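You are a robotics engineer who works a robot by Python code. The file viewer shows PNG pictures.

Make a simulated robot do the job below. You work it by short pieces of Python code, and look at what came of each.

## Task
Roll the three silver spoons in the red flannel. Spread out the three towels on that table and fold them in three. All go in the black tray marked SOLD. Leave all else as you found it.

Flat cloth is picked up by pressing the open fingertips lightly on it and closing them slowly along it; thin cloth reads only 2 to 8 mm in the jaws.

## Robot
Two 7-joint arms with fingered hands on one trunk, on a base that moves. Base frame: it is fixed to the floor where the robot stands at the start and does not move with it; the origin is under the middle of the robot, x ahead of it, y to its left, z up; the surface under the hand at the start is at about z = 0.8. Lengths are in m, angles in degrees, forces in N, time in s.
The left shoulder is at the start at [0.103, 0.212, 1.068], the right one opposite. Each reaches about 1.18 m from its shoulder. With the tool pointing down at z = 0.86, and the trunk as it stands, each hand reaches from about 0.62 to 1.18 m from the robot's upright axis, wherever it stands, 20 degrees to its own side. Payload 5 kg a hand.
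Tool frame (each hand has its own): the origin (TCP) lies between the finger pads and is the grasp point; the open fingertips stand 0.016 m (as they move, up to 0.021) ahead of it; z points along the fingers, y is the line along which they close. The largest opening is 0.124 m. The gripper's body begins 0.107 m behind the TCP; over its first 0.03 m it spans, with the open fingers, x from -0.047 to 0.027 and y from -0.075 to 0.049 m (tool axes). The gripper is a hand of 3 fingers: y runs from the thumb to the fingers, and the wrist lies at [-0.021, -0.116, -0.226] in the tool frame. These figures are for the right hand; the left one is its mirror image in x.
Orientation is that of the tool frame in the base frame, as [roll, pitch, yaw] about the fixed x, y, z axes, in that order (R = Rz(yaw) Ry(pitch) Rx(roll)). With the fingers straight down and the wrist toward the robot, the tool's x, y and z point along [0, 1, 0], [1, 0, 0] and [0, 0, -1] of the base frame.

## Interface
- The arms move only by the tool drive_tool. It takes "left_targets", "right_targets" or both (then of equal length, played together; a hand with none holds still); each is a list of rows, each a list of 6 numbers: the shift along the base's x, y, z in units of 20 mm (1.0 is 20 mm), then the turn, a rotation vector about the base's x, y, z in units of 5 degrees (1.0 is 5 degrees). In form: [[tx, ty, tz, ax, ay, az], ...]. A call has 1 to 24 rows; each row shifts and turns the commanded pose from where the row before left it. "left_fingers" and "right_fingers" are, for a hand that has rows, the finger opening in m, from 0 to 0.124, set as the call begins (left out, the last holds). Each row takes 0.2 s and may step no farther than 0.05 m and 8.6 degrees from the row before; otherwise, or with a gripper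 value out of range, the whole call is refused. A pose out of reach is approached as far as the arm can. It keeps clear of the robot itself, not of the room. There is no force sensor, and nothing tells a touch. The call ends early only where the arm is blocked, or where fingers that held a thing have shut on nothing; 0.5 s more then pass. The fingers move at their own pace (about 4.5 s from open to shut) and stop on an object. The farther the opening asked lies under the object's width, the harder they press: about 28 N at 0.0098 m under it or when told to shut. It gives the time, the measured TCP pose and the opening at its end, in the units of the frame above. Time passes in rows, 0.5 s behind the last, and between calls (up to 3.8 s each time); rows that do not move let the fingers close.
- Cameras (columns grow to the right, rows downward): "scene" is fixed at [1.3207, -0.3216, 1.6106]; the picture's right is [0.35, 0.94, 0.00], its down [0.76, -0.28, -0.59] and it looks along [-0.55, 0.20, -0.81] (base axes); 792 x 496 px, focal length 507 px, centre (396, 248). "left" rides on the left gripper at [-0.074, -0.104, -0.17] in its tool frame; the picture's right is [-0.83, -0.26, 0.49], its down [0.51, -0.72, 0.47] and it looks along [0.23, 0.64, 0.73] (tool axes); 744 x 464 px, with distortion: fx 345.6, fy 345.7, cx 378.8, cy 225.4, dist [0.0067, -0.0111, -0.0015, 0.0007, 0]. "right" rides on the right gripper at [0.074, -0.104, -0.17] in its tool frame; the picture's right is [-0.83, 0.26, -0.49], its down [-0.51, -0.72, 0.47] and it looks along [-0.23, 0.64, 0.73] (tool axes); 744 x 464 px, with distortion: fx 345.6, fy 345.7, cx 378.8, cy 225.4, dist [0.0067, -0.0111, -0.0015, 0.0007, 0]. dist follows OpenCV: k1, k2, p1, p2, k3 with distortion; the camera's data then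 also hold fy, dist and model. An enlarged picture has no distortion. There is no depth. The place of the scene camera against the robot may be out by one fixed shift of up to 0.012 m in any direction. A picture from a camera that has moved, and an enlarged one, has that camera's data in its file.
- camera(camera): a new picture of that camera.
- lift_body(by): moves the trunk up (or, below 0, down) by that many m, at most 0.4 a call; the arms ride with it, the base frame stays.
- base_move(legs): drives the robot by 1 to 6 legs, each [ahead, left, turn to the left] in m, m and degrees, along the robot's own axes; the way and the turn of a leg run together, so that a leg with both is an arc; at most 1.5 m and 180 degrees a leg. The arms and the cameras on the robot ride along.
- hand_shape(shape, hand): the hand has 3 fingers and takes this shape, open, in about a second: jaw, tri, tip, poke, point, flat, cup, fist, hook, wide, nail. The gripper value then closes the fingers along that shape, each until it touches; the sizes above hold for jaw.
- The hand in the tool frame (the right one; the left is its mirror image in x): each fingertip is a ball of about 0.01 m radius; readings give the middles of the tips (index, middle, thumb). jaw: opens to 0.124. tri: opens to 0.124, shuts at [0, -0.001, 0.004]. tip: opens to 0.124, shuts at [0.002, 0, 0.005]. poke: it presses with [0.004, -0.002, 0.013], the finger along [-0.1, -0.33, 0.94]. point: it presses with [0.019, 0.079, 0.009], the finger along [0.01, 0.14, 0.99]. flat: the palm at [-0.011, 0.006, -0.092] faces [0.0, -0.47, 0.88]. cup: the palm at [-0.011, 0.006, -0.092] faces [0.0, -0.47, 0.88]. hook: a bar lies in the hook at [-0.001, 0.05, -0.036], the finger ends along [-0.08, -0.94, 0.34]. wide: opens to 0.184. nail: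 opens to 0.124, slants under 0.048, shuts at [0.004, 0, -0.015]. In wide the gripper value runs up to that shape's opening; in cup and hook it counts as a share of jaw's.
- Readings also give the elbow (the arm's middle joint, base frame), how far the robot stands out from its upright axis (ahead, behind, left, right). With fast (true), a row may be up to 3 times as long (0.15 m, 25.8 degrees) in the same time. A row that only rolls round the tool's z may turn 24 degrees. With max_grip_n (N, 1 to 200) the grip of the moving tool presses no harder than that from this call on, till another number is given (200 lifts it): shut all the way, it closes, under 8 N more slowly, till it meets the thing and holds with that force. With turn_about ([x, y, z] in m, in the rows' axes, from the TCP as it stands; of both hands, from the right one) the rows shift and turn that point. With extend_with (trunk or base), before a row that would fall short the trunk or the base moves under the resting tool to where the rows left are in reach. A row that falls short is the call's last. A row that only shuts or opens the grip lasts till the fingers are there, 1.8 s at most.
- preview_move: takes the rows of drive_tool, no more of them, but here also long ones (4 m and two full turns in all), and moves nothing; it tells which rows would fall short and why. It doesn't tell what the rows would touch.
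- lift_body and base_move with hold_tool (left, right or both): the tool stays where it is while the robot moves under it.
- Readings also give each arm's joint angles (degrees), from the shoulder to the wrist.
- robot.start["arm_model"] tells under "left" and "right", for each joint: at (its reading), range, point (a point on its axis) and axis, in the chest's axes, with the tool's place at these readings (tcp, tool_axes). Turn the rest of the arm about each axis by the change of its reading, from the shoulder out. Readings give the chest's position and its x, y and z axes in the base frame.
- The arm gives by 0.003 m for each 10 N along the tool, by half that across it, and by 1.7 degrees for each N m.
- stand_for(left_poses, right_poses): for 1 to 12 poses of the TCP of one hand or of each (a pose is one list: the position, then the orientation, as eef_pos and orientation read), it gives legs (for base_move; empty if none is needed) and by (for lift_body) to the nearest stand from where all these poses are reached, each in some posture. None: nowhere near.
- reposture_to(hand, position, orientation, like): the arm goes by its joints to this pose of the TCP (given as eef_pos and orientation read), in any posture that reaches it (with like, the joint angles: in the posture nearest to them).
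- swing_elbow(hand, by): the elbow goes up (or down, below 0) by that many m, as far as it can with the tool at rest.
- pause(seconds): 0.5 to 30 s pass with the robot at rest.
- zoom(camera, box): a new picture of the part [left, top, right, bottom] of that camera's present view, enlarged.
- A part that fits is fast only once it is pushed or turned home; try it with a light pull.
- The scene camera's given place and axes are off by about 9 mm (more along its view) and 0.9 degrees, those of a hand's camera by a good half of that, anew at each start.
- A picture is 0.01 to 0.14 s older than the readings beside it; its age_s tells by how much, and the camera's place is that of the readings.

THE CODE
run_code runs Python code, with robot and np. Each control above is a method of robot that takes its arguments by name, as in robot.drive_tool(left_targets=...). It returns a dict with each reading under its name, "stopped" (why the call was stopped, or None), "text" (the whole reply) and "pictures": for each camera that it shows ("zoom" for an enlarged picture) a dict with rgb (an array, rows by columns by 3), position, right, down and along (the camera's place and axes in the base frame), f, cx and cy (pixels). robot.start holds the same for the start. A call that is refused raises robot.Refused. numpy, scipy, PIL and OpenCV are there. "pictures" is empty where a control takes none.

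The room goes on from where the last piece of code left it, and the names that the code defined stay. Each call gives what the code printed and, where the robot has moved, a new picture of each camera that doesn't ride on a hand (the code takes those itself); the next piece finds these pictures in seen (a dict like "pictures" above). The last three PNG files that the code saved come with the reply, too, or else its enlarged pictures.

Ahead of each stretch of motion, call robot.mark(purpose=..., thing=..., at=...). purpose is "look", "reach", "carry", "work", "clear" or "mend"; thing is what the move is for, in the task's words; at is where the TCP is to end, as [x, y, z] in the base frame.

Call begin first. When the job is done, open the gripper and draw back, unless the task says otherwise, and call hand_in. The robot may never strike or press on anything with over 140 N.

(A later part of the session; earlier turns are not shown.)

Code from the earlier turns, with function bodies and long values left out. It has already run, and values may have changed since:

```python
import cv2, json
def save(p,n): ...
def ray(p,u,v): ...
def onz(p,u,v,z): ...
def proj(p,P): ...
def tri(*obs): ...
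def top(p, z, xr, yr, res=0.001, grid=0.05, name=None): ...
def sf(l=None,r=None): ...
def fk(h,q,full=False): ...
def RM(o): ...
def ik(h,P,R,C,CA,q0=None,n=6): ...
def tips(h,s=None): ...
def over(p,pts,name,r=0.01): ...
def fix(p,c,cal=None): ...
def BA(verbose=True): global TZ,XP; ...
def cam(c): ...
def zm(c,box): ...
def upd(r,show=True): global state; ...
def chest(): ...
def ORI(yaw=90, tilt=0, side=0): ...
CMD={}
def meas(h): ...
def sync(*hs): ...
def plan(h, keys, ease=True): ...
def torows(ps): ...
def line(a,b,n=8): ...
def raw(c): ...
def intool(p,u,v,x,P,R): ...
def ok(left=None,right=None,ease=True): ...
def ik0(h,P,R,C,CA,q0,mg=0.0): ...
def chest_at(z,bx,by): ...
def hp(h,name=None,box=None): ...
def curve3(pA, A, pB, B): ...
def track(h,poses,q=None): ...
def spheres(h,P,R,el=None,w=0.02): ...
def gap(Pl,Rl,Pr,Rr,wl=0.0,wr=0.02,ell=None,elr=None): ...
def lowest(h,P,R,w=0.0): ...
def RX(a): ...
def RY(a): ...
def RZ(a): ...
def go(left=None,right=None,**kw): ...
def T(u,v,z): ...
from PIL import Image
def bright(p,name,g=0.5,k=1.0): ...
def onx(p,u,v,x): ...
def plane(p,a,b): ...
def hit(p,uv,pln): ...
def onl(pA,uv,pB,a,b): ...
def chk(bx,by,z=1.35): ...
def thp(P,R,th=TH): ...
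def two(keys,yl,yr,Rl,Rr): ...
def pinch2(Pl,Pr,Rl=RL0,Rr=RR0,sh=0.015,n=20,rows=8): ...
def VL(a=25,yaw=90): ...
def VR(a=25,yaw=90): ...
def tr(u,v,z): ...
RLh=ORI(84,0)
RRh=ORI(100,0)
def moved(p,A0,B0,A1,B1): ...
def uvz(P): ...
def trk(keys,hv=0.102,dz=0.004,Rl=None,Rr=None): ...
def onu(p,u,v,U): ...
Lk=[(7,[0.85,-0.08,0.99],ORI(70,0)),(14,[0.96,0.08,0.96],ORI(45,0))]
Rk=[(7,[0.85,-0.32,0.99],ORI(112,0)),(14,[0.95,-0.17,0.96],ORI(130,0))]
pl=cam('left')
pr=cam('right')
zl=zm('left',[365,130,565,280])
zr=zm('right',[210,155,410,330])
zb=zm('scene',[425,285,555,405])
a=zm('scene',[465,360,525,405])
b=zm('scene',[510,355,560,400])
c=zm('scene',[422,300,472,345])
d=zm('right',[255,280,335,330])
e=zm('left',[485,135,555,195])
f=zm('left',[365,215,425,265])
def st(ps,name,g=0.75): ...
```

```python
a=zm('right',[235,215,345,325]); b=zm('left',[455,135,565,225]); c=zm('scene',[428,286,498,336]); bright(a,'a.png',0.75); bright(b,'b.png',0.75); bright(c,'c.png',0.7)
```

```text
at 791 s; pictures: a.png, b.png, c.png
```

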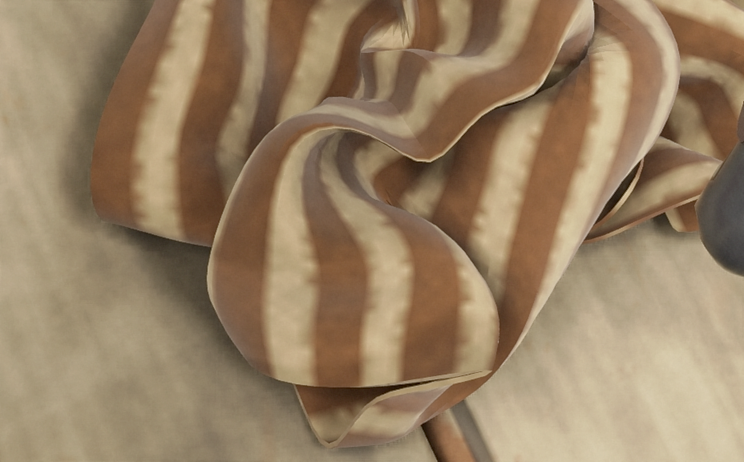

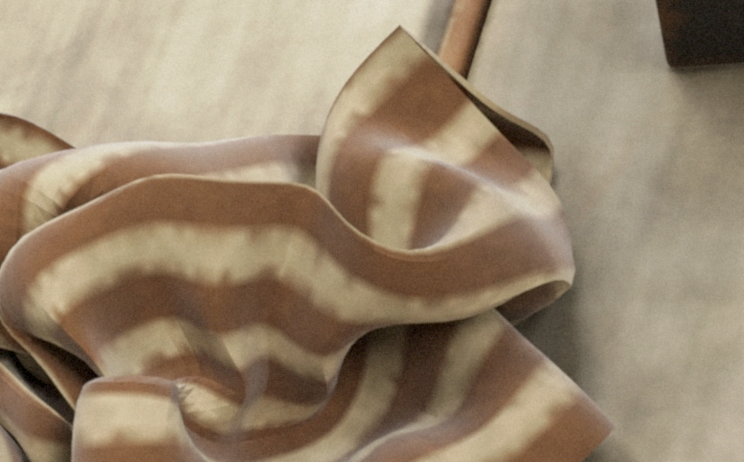

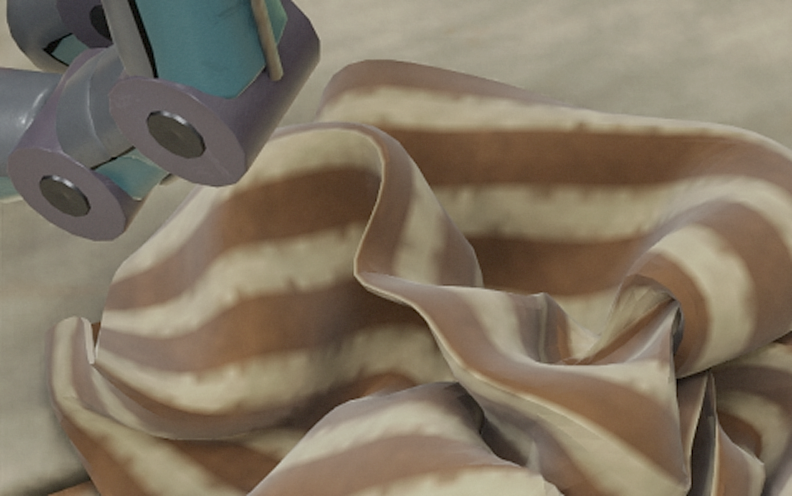

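```python
print('K',tri((a,430,160),(b,312,188),(c,358,268)))
print('M',tri((a,345,128),(b,410,253),(c,384,165)))
print('K2',tri((a,490,108),(c,425,320)),tri((b,200,176),(c,440,345)),tri((a,545,85),(b,155,177)))
print('base',tri((a,400,52),(b,225,340),(c,535,300)), tri((a,378,175),(b,400,150)))
print('end',tri((a,490,372),(b,401,27),(c,95,365)), tri((a,250,365),(b,562,215)))
```

```text
K (array([ 0.966 , -0.0932,  0.8548]), [0.0023, 0.002, 0.001])
M (array([ 0.9483, -0.0811,  0.854 ]), [0.0053, 0.0056, 0.0014])
K2 (array([ 0.9822, -0.0889,  0.8631]), [0.0006, 0.0006]) (array([ 0.9848, -0.0882,  0.8606]), [0.0017, 0.0017]) (array([ 0.9944, -0.0882,  0.863 ]), [0.0026, 0.0026])
base (array([ 0.9766, -0.064 ,  0.8442]), [0.0018, 0.0017, 0.0006]) (array([ 0.9493, -0.0965,  0.8629]), [0.0024, 0.0024])
end (array([ 0.9635, -0.1388,  0.8459]), [0.0016, 0.0012, 0.0008]) (array([ 0.93  , -0.1147,  0.8172]), [0.0005, 0.0005])
at 791 s; pictures: none, as the robot has not moved
```

```python
Rp=ORI(178,-15); Pp=np.array([0.975,-0.083,0.848])
robot.mark(purpose='reach',thing='brown towel edge',at=Pp.tolist())
print(lowest('right',Pp,Rp,0.03)); track('right',[(Pp,Rp)])
go(right=[(8,Pp+[0,-0.012,0.045],Rp),(12,Pp,Rp)],left=[(12,[0.93,0.14,0.98],ORI(40,0))])
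bright(zm('right',[270,190,470,400]),'a.png',0.7); bright(zm('left',[400,90,620,270]),'b.png',0.75); bright(zm('scene',[425,285,535,375]),'c.png',0.7)
```

```text
0.829
right [ 0.975 -0.083  0.848] 0.0 [ 65  22 -46  55  97 -73 -79] [ 0.56 -0.37  1.08]
t 794.2 stopped None
  left [0.9295, 0.14, 0.9798] [179.8, -0.1, 40.0] w 0.0295 q [95, 47, -93, 93, 85, -43, -4] el [0.55, 0.54, 1.28]
  right [0.9734, -0.0826, 0.849] [164.9, 0.0, 178.1] w 0.0293 q [64, 22, -43, 56, 95, -74, -78] el [0.56, -0.36, 1.07]
   err left [-0.5  0.  -0.2] [-0.1 -0.2 -0. ] tips [[0.9394, 0.1154, 0.9743], [0.9575, 0.1318, 0.9755], [0.913, 0.1592, 0.977]]
   err right [-1.6  0.4  1. ] [ 0.1 -0.   0.1] tips [[0.966, -0.0573, 0.8507], [0.9899, -0.058, 0.8504], [0.9727, -0.1066, 0.8392]]
at 794 s; pictures: scene, a.png, b.png, c.png
```

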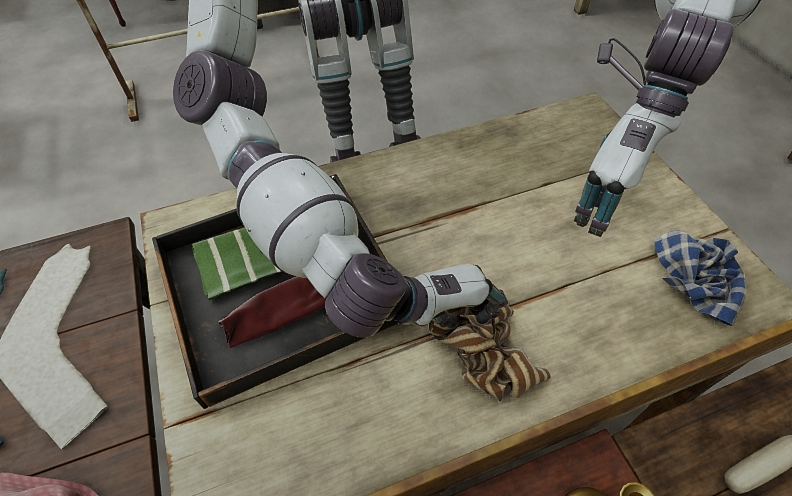

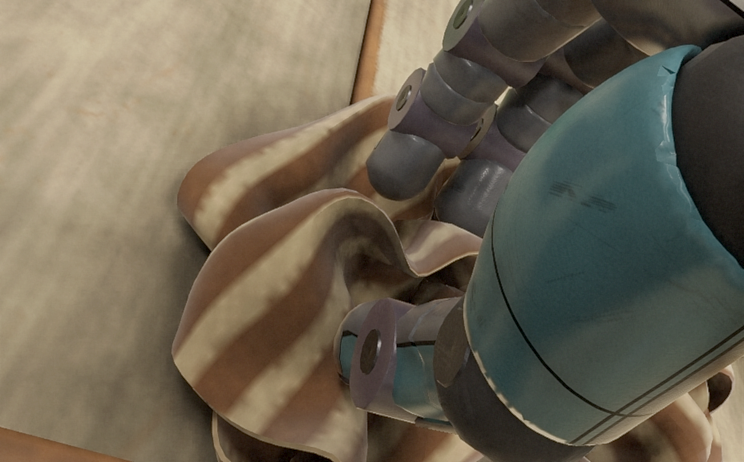

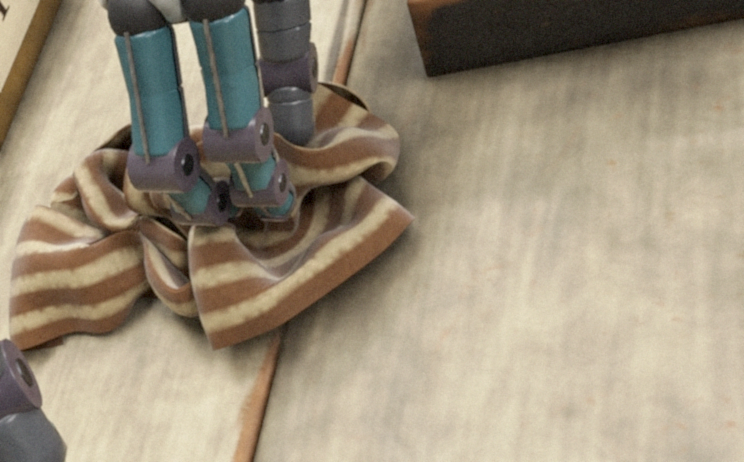

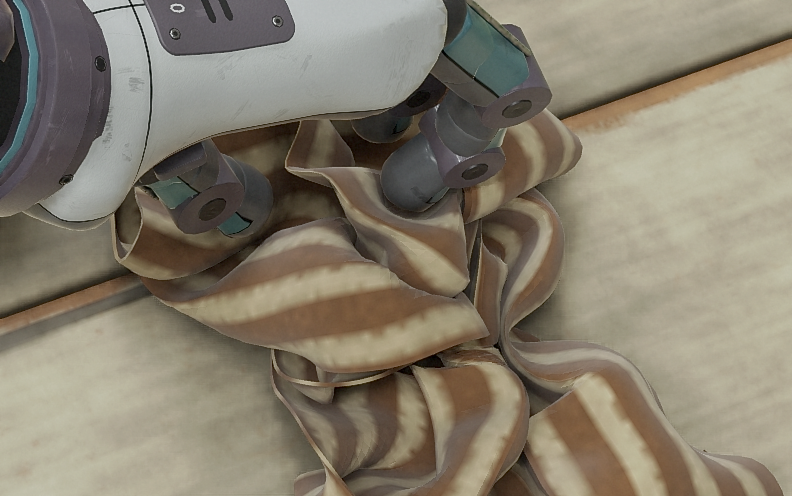

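```python
go(right=[(2,[0.970,-0.082,0.839],ORI(178,-10))])
go(right=[(1,None,None)],rf=0.0,max_grip_n=20)
robot.mark(purpose='work',thing='brown towel: lift it so it hangs open',at=[0.85,0.05,1.25])
go(right=[(6,[0.962,-0.07,0.92],ORI(178,-5))])
bright(cam('right'),'a.png',0.7); bright(cam('left'),'b.png',0.75)
```

```text
t 795.1 stopped None
  left [0.9294, 0.1399, 0.98] [179.8, -0.1, 40.0] w 0.0295 q [95, 47, -93, 93, 85, -43, -4] el [0.55, 0.54, 1.28]
  right [0.969, -0.0811, 0.8402] [169.9, 0.1, 178.0] w 0.0293 q [65, 22, -46, 58, 91, -73, -75] el [0.56, -0.37, 1.07]
   err right [-1.   0.9  1.2] [ 0.1 -0.1  0. ] tips [[0.9617, -0.0558, 0.8397], [0.9856, -0.0565, 0.8394], [0.9682, -0.1058, 0.8325]]
t 797.4 stopped None
  left [0.9294, 0.14, 0.9799] [179.8, -0.1, 40.0] w 0.0295 q [95, 47, -93, 93, 85, -43, -4] el [0.55, 0.54, 1.28]
  right [0.969, -0.0811, 0.8402] [169.9, 0.1, 178.0] w 0.0 q [65, 22, -46, 58, 91, -73, -75] el [0.56, -0.37, 1.07]
   err right [-1.   0.9  1.2] [ 0.1 -0.1  0. ] tips [[0.9557, -0.0778, 0.8359], [0.9852, -0.0774, 0.8361], [0.9687, -0.0904, 0.8349]]
t 799.2 stopped None
  left [0.9294, 0.1401, 0.9796] [179.8, -0.1, 40.0] w 0.0295 q [96, 47, -94, 93, 85, -43, -4] el [0.55, 0.54, 1.29]
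  right [0.9608, -0.0695, 0.921] [174.7, 0.1, 177.9] w 0.0 q [68, 25, -48, 68, 88, -76, -62] el [0.57, -0.39, 1.1]
   err right [-1.2  0.5  1. ] [ 0.3 -0.1 -0.1] tips [[0.9503, -0.0655, 0.9165], [0.977, -0.0662, 0.9166], [0.9626, -0.0778, 0.9163]]
at 799 s; pictures: scene, a.png, b.png
```

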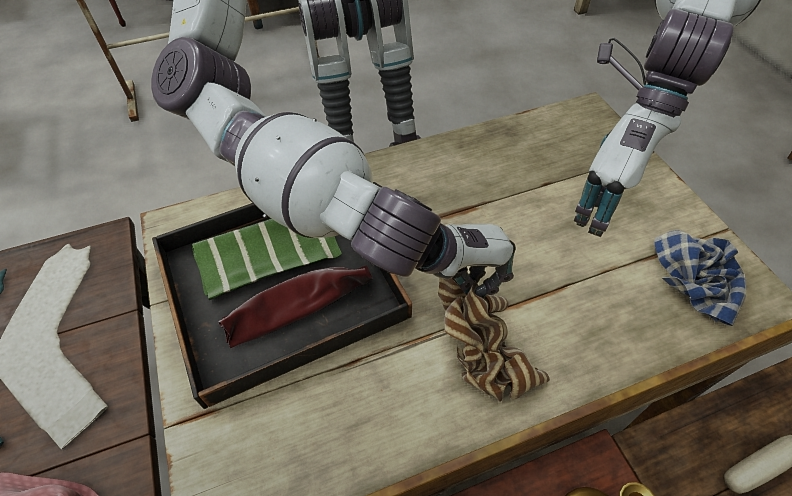

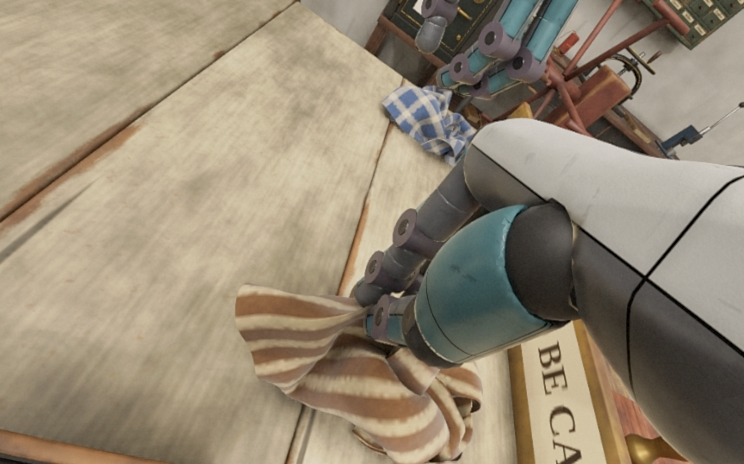

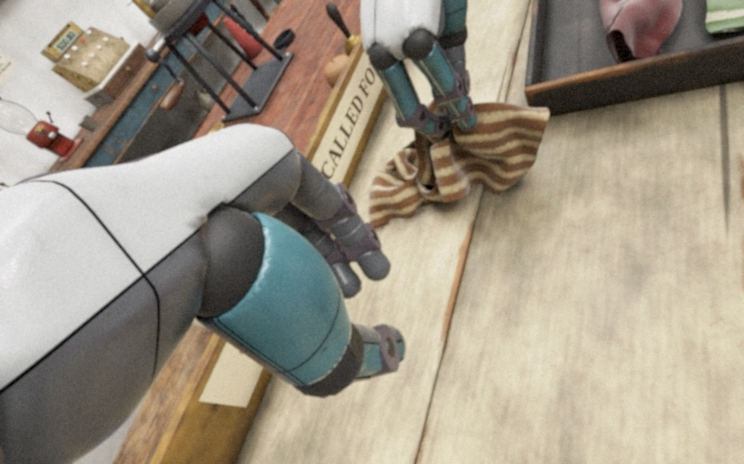

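```python
Rls=RZ(20)@RX(-45)@ORI(90,0)
Lk=[(14,[0.76,0.25,1.06],RY(-35)@ORI(10,0))]
Rk=[(7,[0.94,-0.02,1.04],ORI(178,0)),(14,[0.90,0.07,1.12],RY(-8)@ORI(170,0))]
track('left',[(k[1],k[2]) for k in Lk]); track('right',[(k[1],k[2]) for k in Rk])
go(left=Lk,right=Rk)
```

```text
left [0.76 0.25 1.06] 0.0 [ 96  79 -95 128  76 -27 -39] [0.33 0.68 1.32]
right [ 0.94 -0.02  1.04] 0.0 [ 76  24 -50  77  85 -83 -47] [ 0.6  -0.38  1.15]
right [0.9  0.07 1.12] 0.0 [ 78  22 -51  93  72 -79 -26] [ 0.62 -0.36  1.16]
t 802.7 stopped None
  left [0.7578, 0.2503, 1.0605] [173.1, -34.6, 12.3] w 0.0295 q [96, 80, -94, 129, 75, -27, -38] el [0.32, 0.68, 1.32]
  right [0.8981, 0.0707, 1.1213] [178.4, 8.0, 169.8] w 0.0 q [78, 22, -52, 93, 73, -78, -25] el [0.62, -0.36, 1.16]
   err left [-2.2  0.3  0.5] [ 0.1 -0.2  0.2] tips [[0.7581, 0.2241, 1.0538], [0.7769, 0.2292, 1.0685], [0.7555, 0.2752, 1.0556]]
   err right [-1.9  0.7  1.3] [ 0.2 -0.2 -0.1] tips [[0.8891, 0.0767, 1.1156], [0.9151, 0.0713, 1.1189], [0.8979, 0.0618, 1.1174]]
at 803 s; pictures: scene
```

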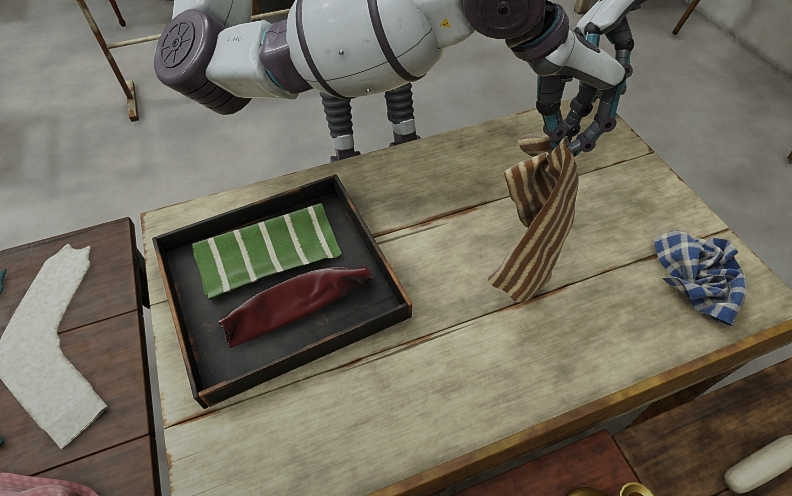

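```python
pl=cam('left');pr=cam('right'); zg=zm('scene',[440,80,720,360]); bright(zg,'a.png',0.7); bright(pl,'b.png',0.75); bright(pr,'c.png',0.7)
```

```text
at 804 s; pictures: a.png, b.png, c.png
```

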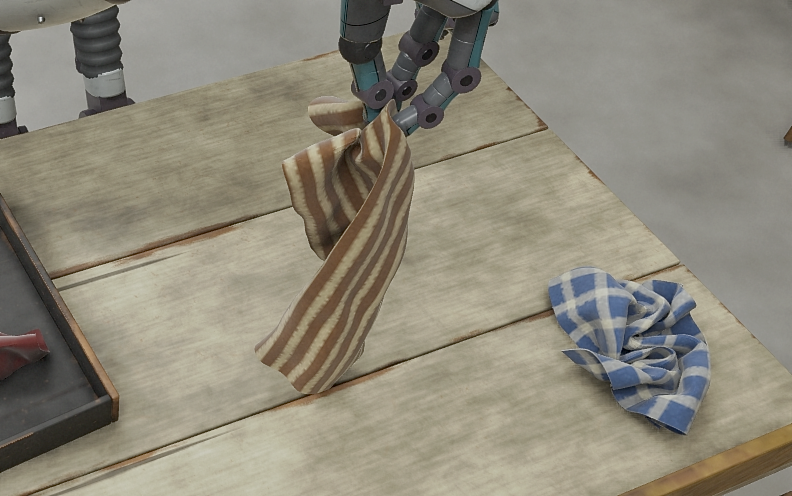

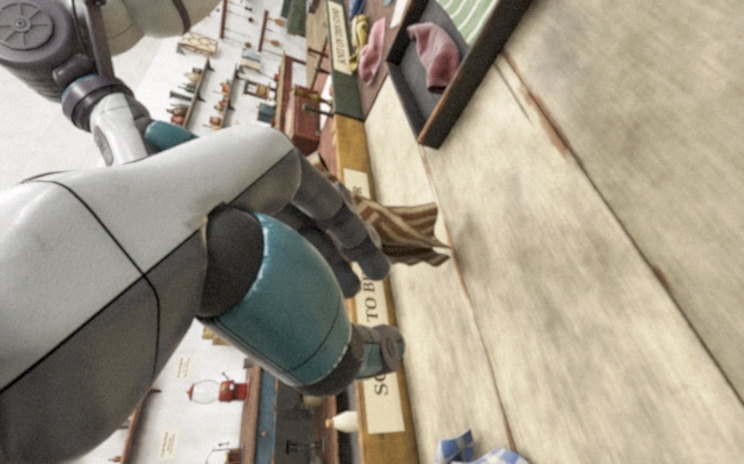

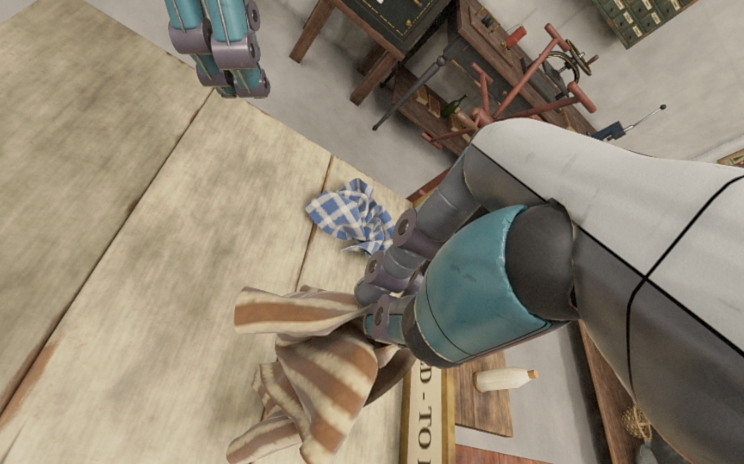

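```python
zr=zm('right',[215,260,385,400]); zg=zm('scene',[495,120,585,200]); bright(zr,'a.png',0.7); bright(zg,'b.png',0.7)
```

```text
at 804 s; pictures: a.png, b.png
```

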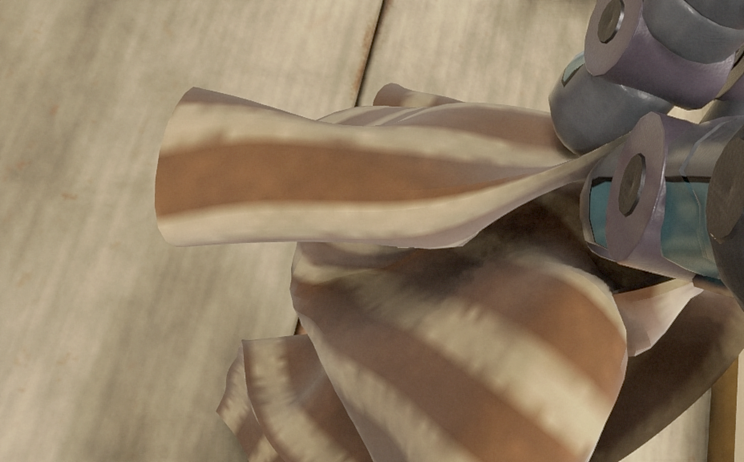

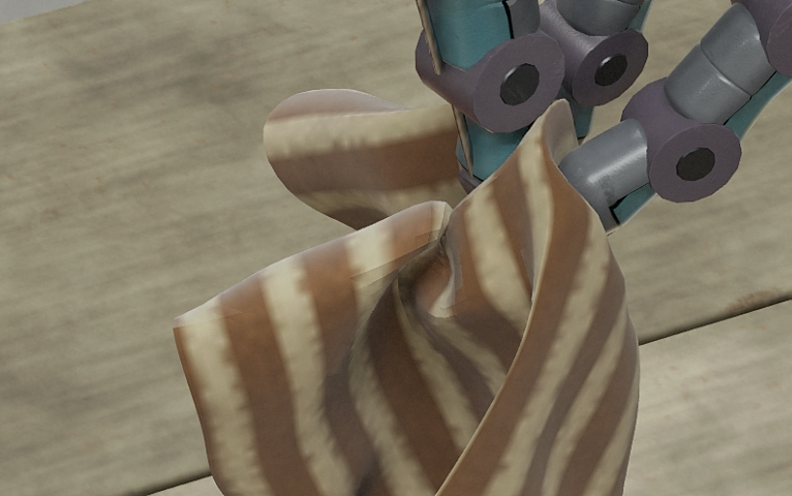

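```python
Rls=RZ(5)@RX(-68)@ORI(90,0)
Lk=[(14,[0.885,0.225,0.955],Rls)]
Rk=[(14,[0.90,0.07,1.19],RY(-8)@ORI(170,0))]
robot.mark(purpose='reach',thing='brown towel lowest corner',at=[0.89,0.09,0.92])
go(left=Lk,right=Rk)
```

```text
t 808.6 stopped None
  left [0.8842, 0.2248, 0.9554] [179.8, 68.0, 94.8] w 0.0295 q [50, 61, -58, 95, 142, -15, -5] el [0.37, 0.62, 1.15]
  right [0.899, 0.0707, 1.1911] [178.4, 7.9, 169.9] w 0.0 q [84, 21, -50, 92, 76, -82, -23] el [0.63, -0.36, 1.2]
   err left [-0.8 -0.2  0.4] [ 0.  -0.1 -0. ] tips [[0.91, 0.2188, 0.9609], [0.9083, 0.2289, 0.9388], [0.8592, 0.22, 0.9546]]
   err right [-1.   0.7  1.1] [ 0.2 -0.1  0. ] tips [[0.89, 0.0767, 1.1854], [0.916, 0.0714, 1.1887], [0.8988, 0.0618, 1.1872]]
at 809 s; pictures: scene
```

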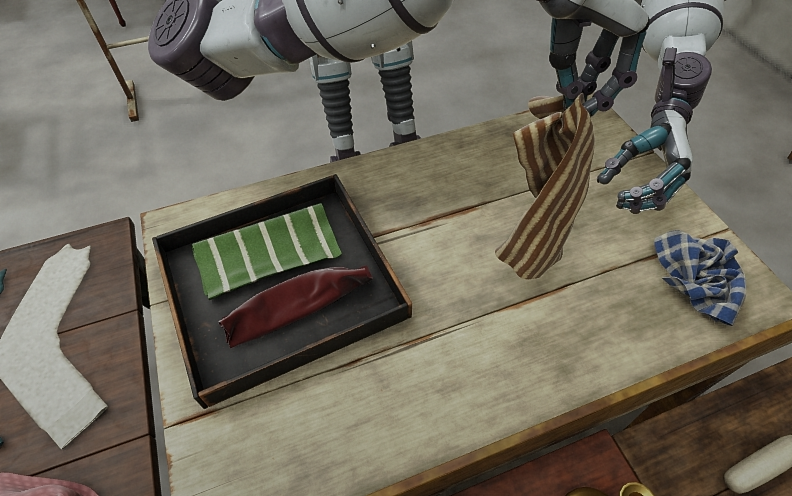

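```python
pl=cam('left');pr=cam('right'); zg=zm('scene',[470,70,690,300]); bright(zg,'a.png',0.7); bright(pl,'b.png',0.7); bright(pr,'c.png',0.7)
```

```text
at 809 s; pictures: a.png, b.png, c.png
```

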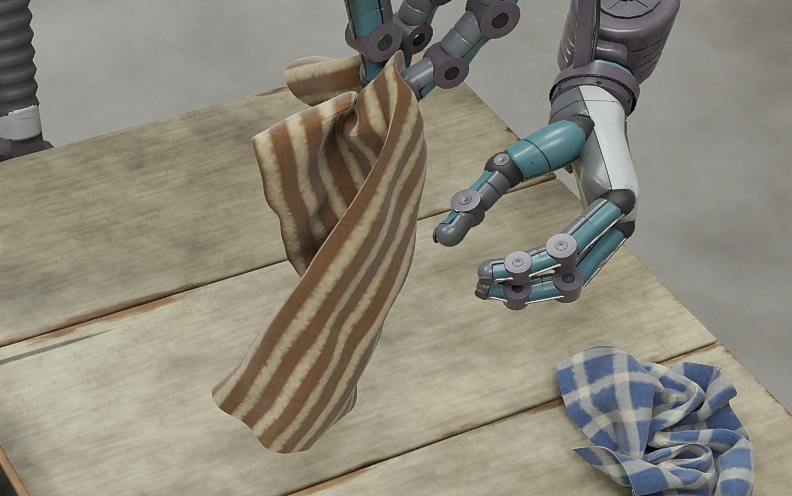

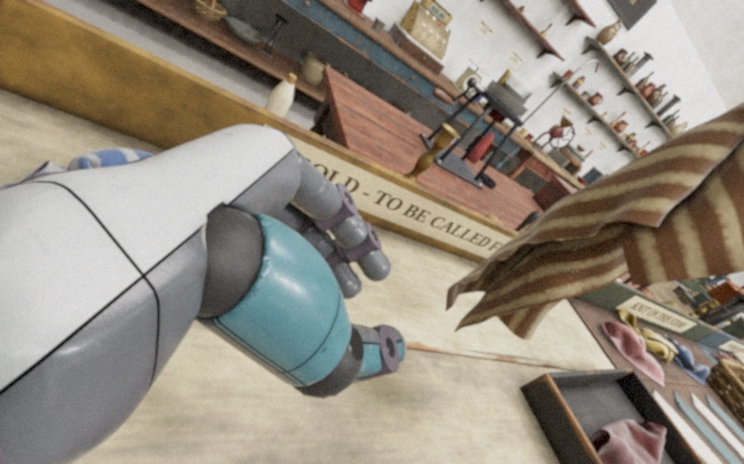

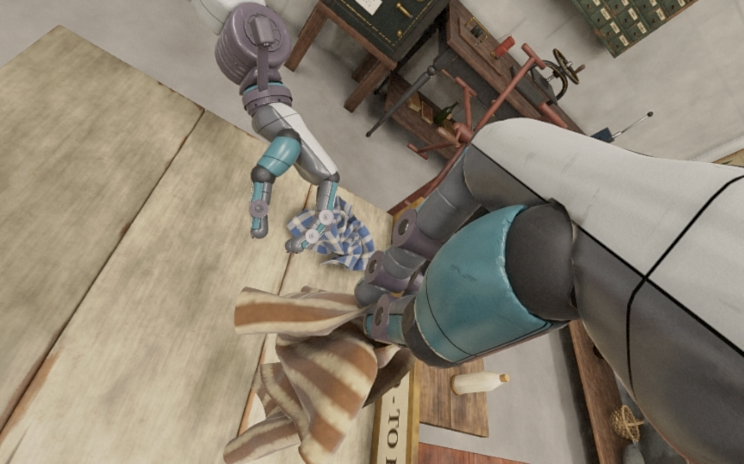

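```python
zl=zm('left',[425,215,605,355]); zg=zm('scene',[485,200,585,290]); zl2=zm('left',[560,120,744,300]); bright(zl,'a.png',0.55); bright(zg,'b.png',0.7); bright(zl2,'c.png',0.55)
```

```text
at 809 s; pictures: a.png, b.png, c.png
```

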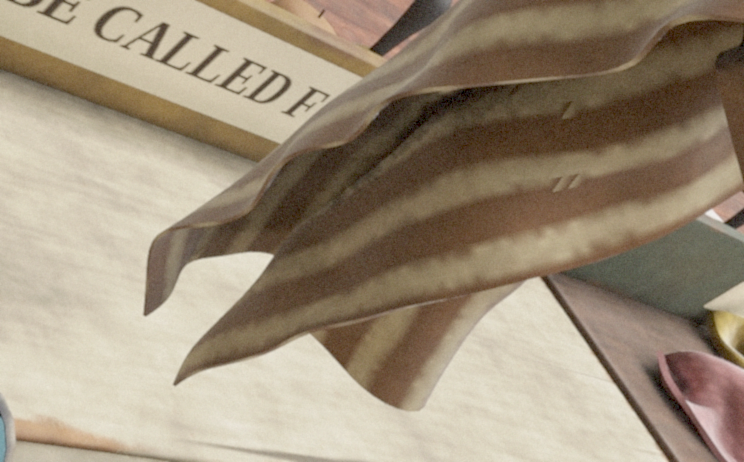

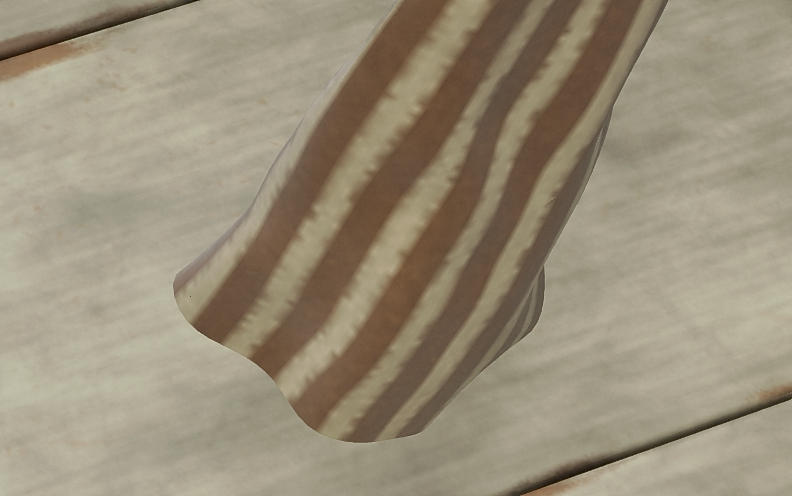

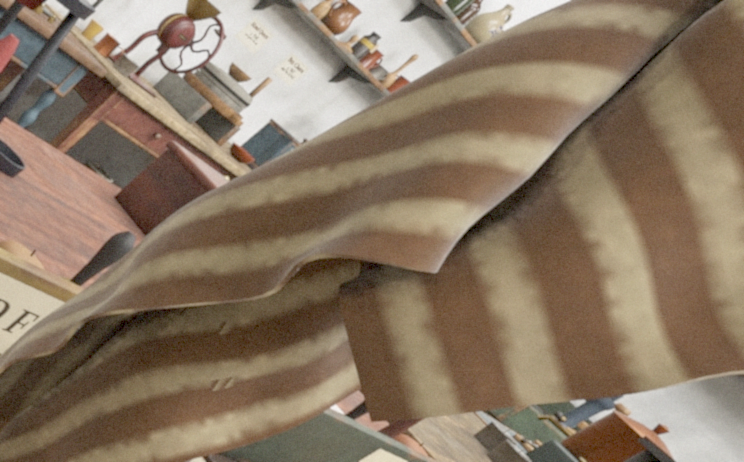

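```python
ps=cam('scene'); pl=cam('left'); pr=cam('right')
```

```text
at 809 s; pictures: none, as the robot has not moved
```

```python
bright(ps,'a.png',0.8); bright(pl,'b.png',0.6); bright(pr,'c.png',0.6)
print(meas('left'),meas('right'))
for p in (ps,pl,pr): print(np.round(p['position'],3),np.round(p['along'],2))
```

```text
(array([0.8842, 0.2248, 0.9554]), array([[-0.03134627,  0.99621597,  0.08106268],
       [ 0.3732928 ,  0.08690246, -0.92363437],
       [-0.92718385,  0.00130762, -0.37460431]])) (array([0.899 , 0.0707, 1.1911]), array([[-0.97515972,  0.17152015,  0.14015836],
       [ 0.1737024 ,  0.98479234,  0.00339514],
       [-0.13744455,  0.02765665, -0.99012328]]))
[ 1.314 -0.321  1.599] [-0.55  0.19 -0.81]
[0.772 0.345 1.087] [ 0.7  -0.52 -0.49]
[ 0.783 -0.012  1.343] [ 0.44  0.59 -0.68]
at 809 s; pictures: a.png, b.png, c.png
```

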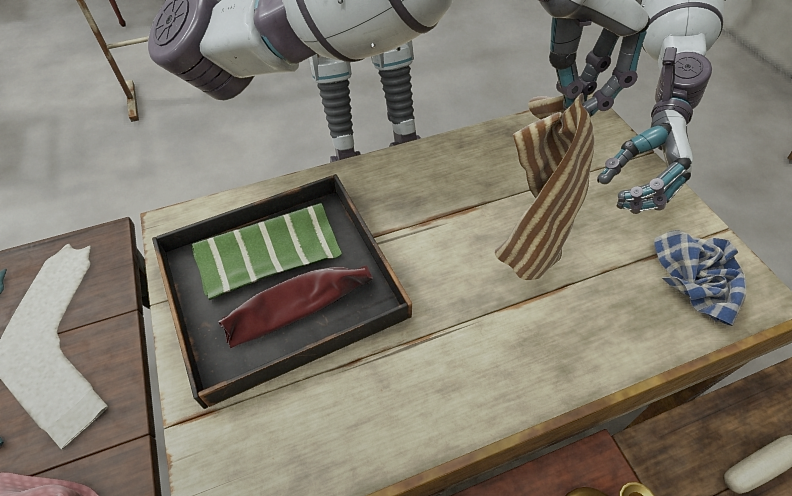

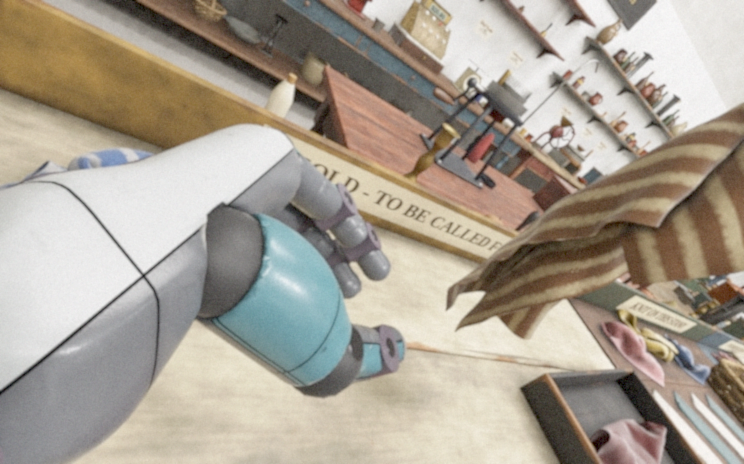

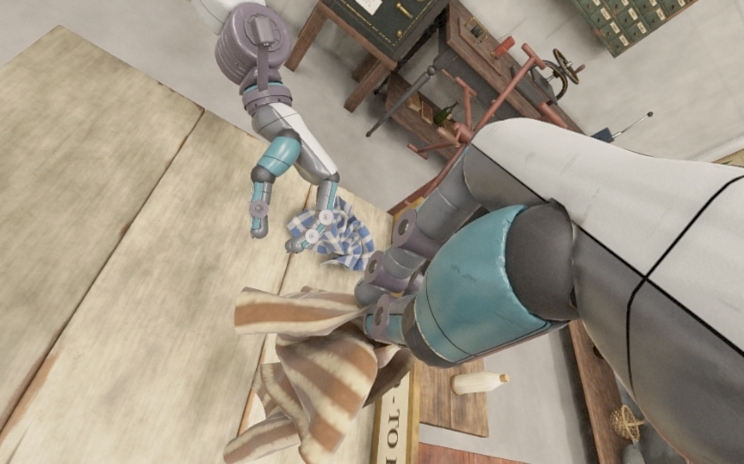

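```python
zs=zm('scene',[440,80,660,300]); zl=zm('left',[420,90,744,360]); zr=zm('right',[190,250,450,464])
bright(zs,'a.png',0.8); bright(zl,'b.png',0.7); bright(zr,'c.png',0.8)
print(zs['rgb'].shape,zl['rgb'].shape,zr['rgb'].shape)
```

```text
(496, 792, 3) (462, 744, 3) (462, 744, 3)
at 809 s; pictures: a.png, b.png, c.png
```

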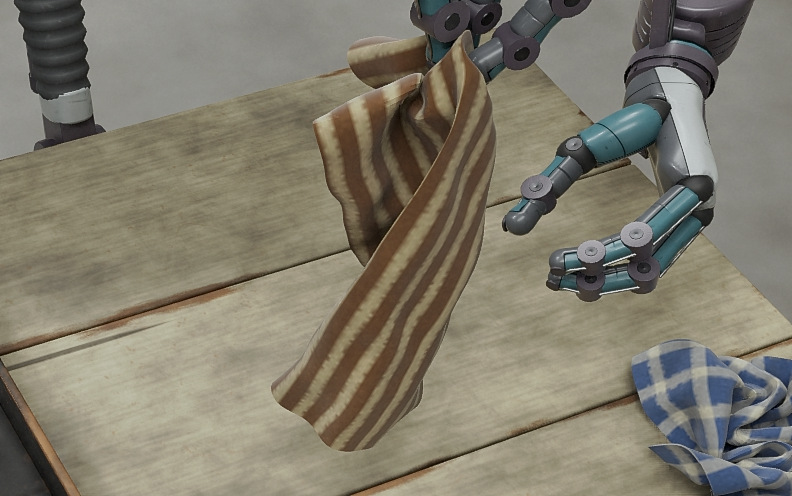

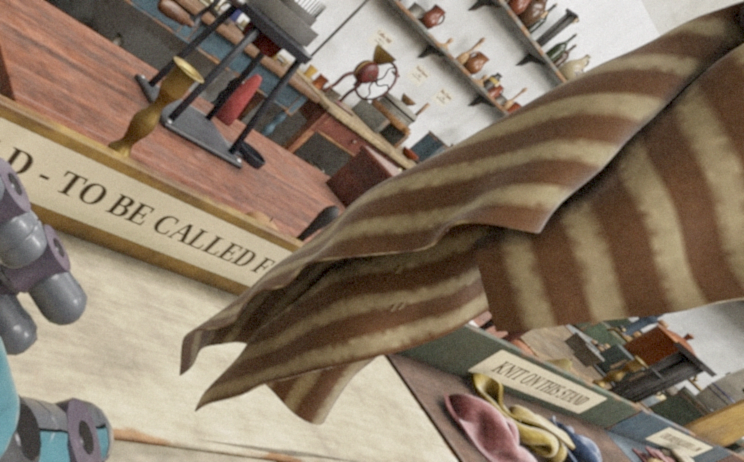

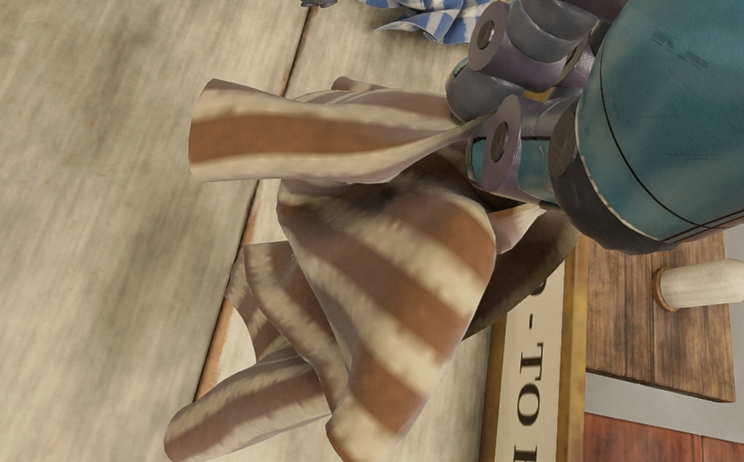

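```python
def epi(pA,uvs,pB,name,rng=(0.1,0.6),g=0.8):
    im=np.ascontiguousarray((np.clip(pB['rgb']/255.,0,1)**g*255).astype('uint8'))
    cols=[(255,0,0),(0,255,0),(0,128,255),(255,0,255),(0,255,255),(255,255,0)]
    for (u,v),c in zip(uvs,cols):
        o,d=ray(pA,u,v)
        ts=np.arange(rng[0],rng[1],0.02)
        for t in ts:
            q=proj(pB,o+d*t)
            if abs(q[0])<3000 and abs(q[1])<3000:
                cv2.circle(im,(int(q[0]),int(q[1])),2,c,-1)
                if round(t*100)%10==0: cv2.putText(im,'%.1f'%t,(int(q[0])+3,int(q[1])),0,0.4,c,1)
    Image.fromarray(im).save(name)
T=[(540,232),(497,333),(181,373),(196,410),(322,424)]
epi(zl,T,zr,'a.png'); epi(zl,T,zs,'b.png')
for u,v in T:
    o,d=ray(zl,u,v); print((u,v),[np.round(o+d*t,3).tolist() for t in (0.24,0.28,0.32,0.36)])
```

```text
(540, 232) [[0.874, 0.128, 1.083], [0.891, 0.092, 1.083], [0.908, 0.056, 1.082], [0.925, 0.019, 1.082]]
(497, 333) [[0.857, 0.123, 1.054], [0.871, 0.086, 1.048], [0.885, 0.049, 1.042], [0.899, 0.012, 1.037]]
(181, 373) [[0.886, 0.172, 0.965], [0.905, 0.143, 0.945], [0.924, 0.115, 0.925], [0.943, 0.086, 0.904]]
(196, 410) [[0.873, 0.167, 0.962], [0.889, 0.137, 0.941], [0.906, 0.107, 0.92], [0.923, 0.078, 0.899]]
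(322, 424) [[0.854, 0.14, 0.992], [0.868, 0.106, 0.977], [0.882, 0.072, 0.961], [0.896, 0.038, 0.945]]
at 809 s; pictures: a.png, b.png
```

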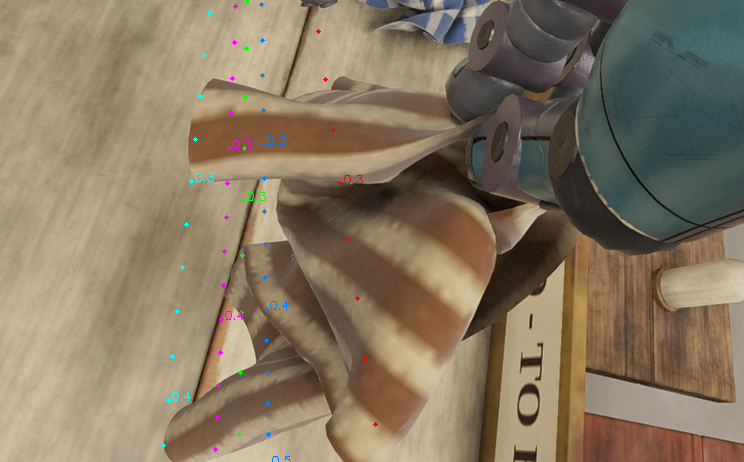

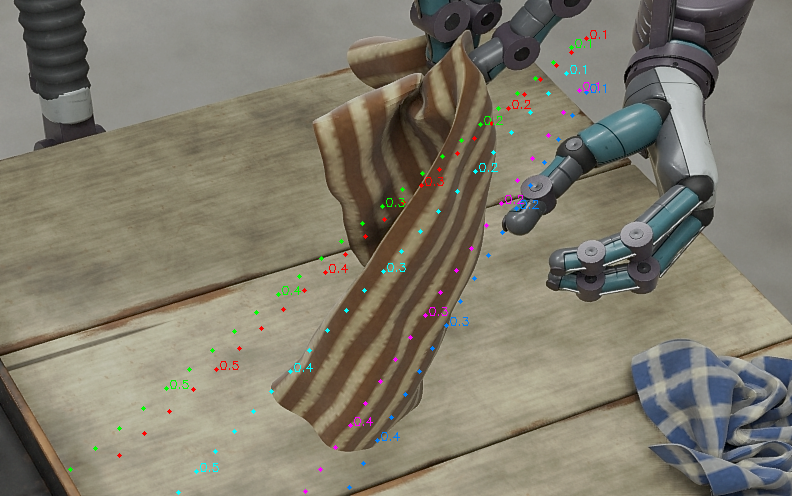

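```python
z1=zm('left',[430,240,580,350]); z2=zm('left',[590,130,744,300]); z3=zm('right',[240,265,380,350])
bright(z1,'a.png',0.55); bright(z2,'b.png',0.55); bright(z3,'c.png',0.8)
```

```text
at 809 s; pictures: a.png, b.png, c.png
```

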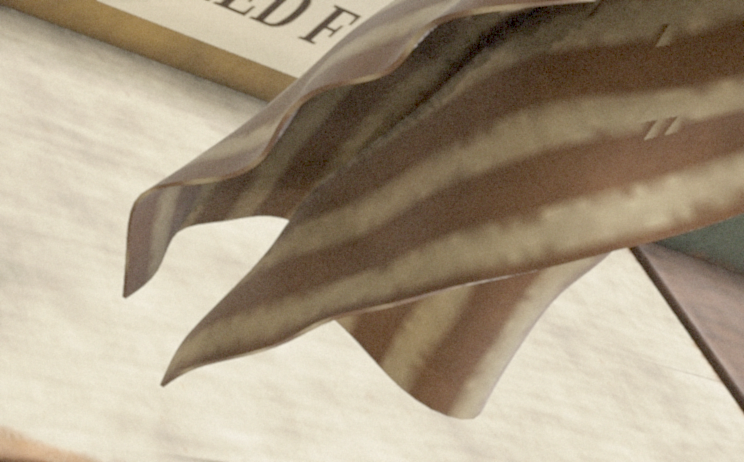

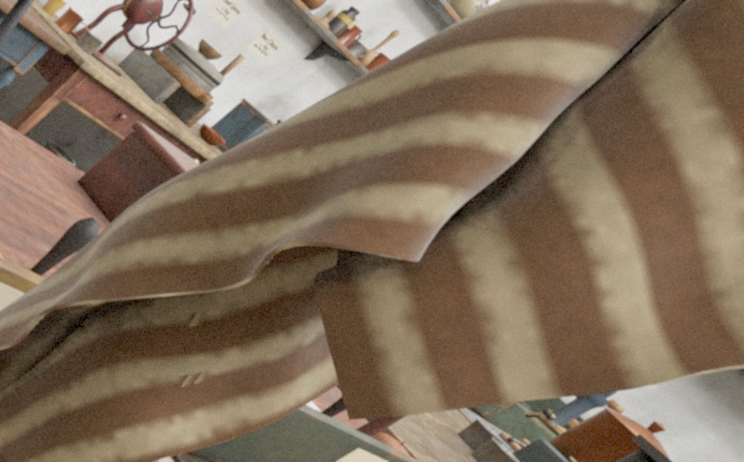

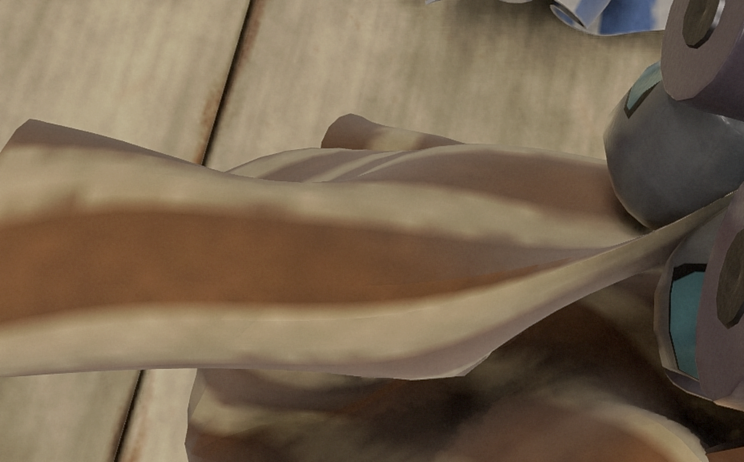

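```python
sync('left')
PR0,RR0_=meas('right'); zl_a,z1_a,z2_a=zl,z1,z2
Rr=CMD['right'][1]
track('right',[(PR0+[0,0,0.035],Rr),(PR0+[0,0,0.07],Rr)])
print(np.round(RLh,2),np.round(RRh,2))
```

```text
right [0.899 0.071 1.226] 0.0 [ 86  21 -50  91  78 -84 -22] [ 0.64 -0.35  1.22]
right [0.899 0.071 1.261] 0.0 [ 89  20 -49  90  79 -86 -22] [ 0.65 -0.35  1.24]
[[ 0.1   0.99  0.  ]
 [ 0.99 -0.1  -0.  ]
 [ 0.    0.   -1.  ]] [[-0.17  0.98  0.  ]
 [ 0.98  0.17  0.  ]
 [ 0.    0.   -1.  ]]
at 809 s; pictures: none, as the robot has not moved
```

```python
robot.mark(purpose='carry',thing='brown towel',at=[0.899,0.071,1.251])
r=go(right=[(5,PR0+[0,0,0.06],Rr)])
print(meas('right')[0])
```

```text
t 810.6 stopped None
  left [0.8841, 0.2251, 0.9549] [179.5, 67.9, 94.5] w 0.0295 q [50, 61, -58, 95, 142, -15, -6] el [0.37, 0.62, 1.15]
  right [0.8978, 0.0713, 1.2521] [178.4, 7.9, 169.9] w 0.0 q [88, 20, -49, 91, 78, -86, -22] el [0.65, -0.35, 1.24]
   err right [-1.2  0.6  1. ] [ 0.2 -0.1  0. ] tips [[0.8888, 0.0773, 1.2464], [0.9148, 0.072, 1.2497], [0.8976, 0.0624, 1.2482]]
[0.8978 0.0713 1.2521]
at 811 s; pictures: scene
```

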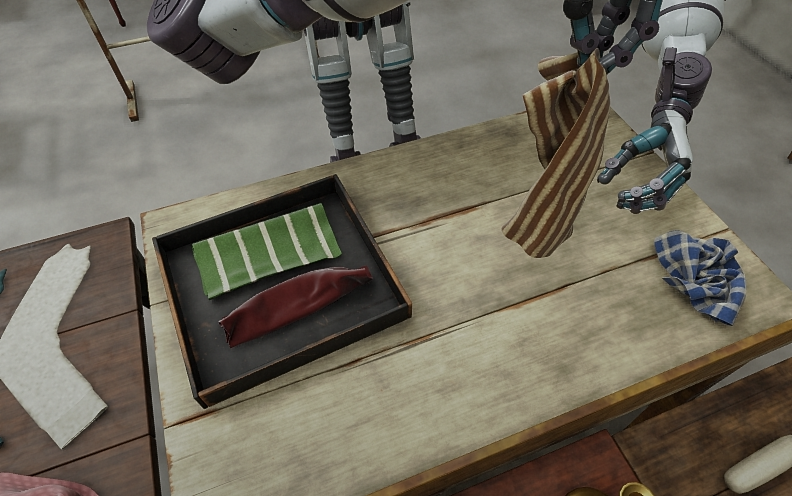

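```python
PR1=meas('right')[0]
pl=cam('left'); z1=zm('left',[470,170,640,290]); zs=zm('scene',[440,60,660,280])
bright(pl,'a.png',0.6); bright(z1,'b.png',0.55); bright(zs,'c.png',0.8)
```

```text
at 811 s; pictures: a.png, b.png, c.png
```

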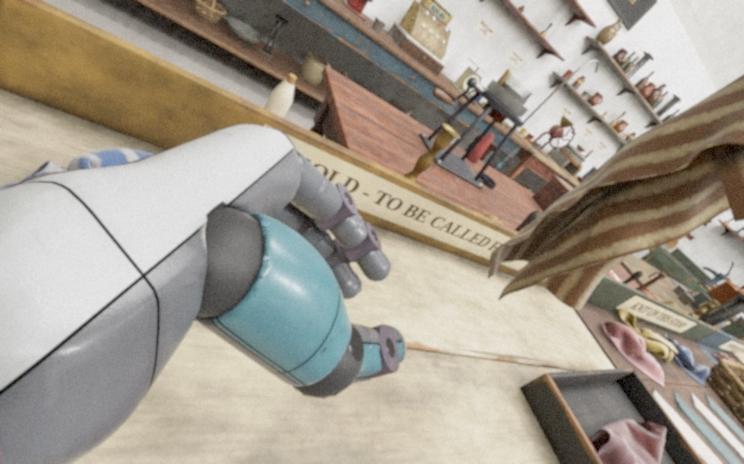

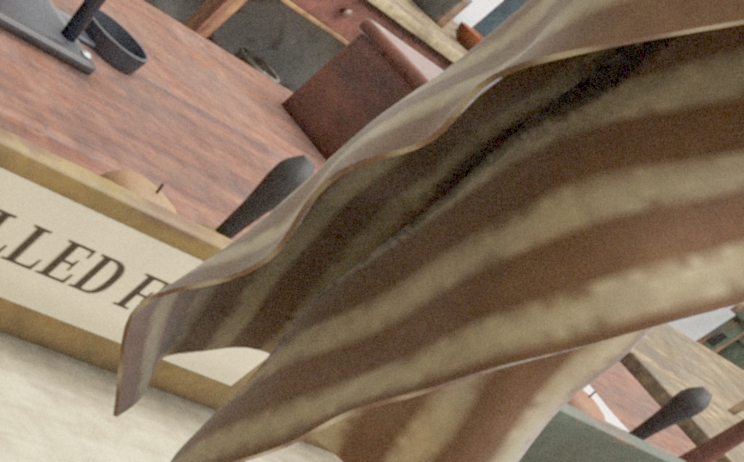

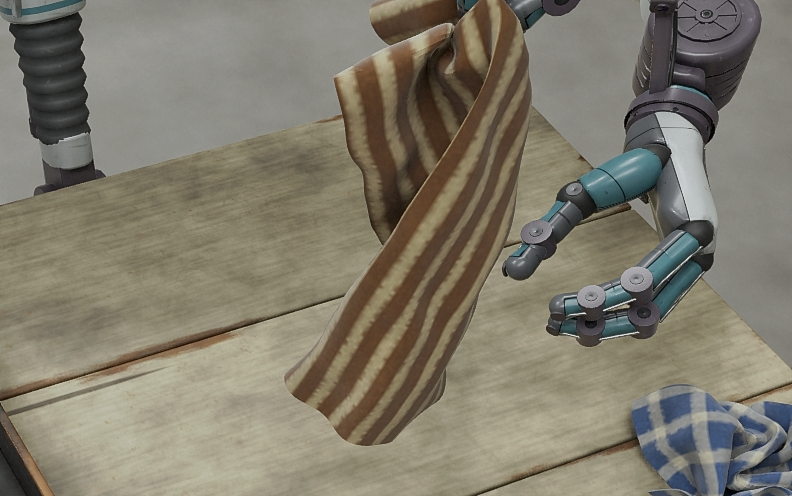

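```python
z1=zm('left',[470,215,620,325]); bright(z1,'b.png',0.55)
def shifted(p,d):
    q=dict(p); q['position']=np.array(p['position'])+d; return q
za=shifted(z1_a,PR1-PR0)
bright(z1_a,'a.png',0.55)
```

```text
at 811 s; pictures: b.png, a.png
```

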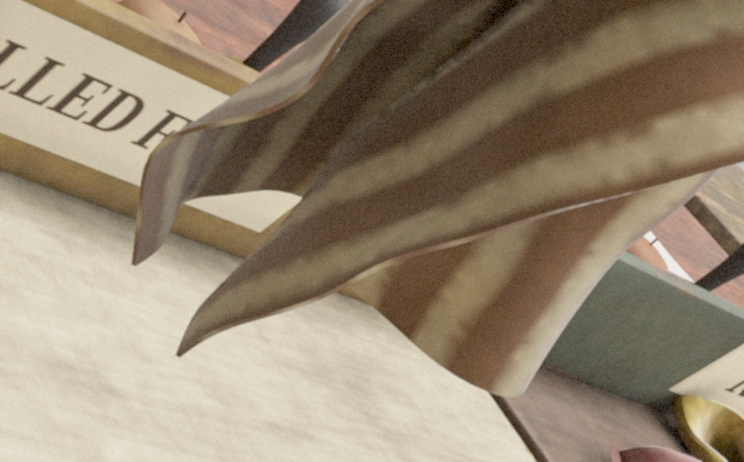

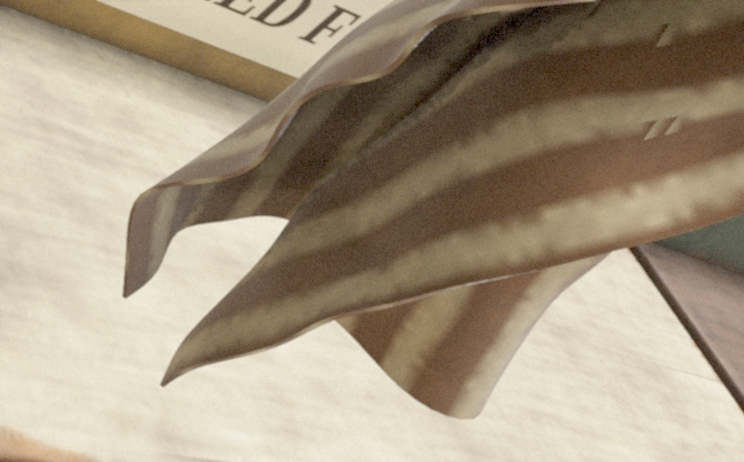

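```python
pairs={'D':((163,385),(178,356)),'Dk':((200,322),(212,293)),'De':((335,319),(370,266)),'C':((125,296),(134,265)),'Ck':((135,200),(150,152)),'Cb':((183,229),(184,202)),'E':((474,418),(520,396)),'Cw':((265,157),(300,95))}
X={}
for k,(a,b) in pairs.items():
    X[k],e=tri((za,*a),(z1,*b)); print(k,X[k],e,proj(zs,X[k]).round())
```

```text
D [0.9325 0.0593 0.9463] [0.0004, 0.0004] [379. 405.]
Dk [0.9474 0.0468 0.9554] [0.0003, 0.0003] [377. 418.]
De [0.9276 0.0488 0.9911] [0.0016, 0.0016] [377. 365.]
C [0.9535 0.0671 0.9507] [0.0, 0.0] [406. 421.]
Ck [0.9628 0.083  0.9747] [0.0004, 0.0004] [442. 404.]
Cb [0.9761 0.0406 0.9578] [0.0, 0.0] [391. 451.]
E [ 0.9122 -0.0058  0.9854] [0.0001, 0.0001] [293. 375.]
Cw [0.9558 0.0738 1.0066] [0.0007, 0.0007] [437. 371.]
at 811 s; pictures: none, as the robot has not moved
```

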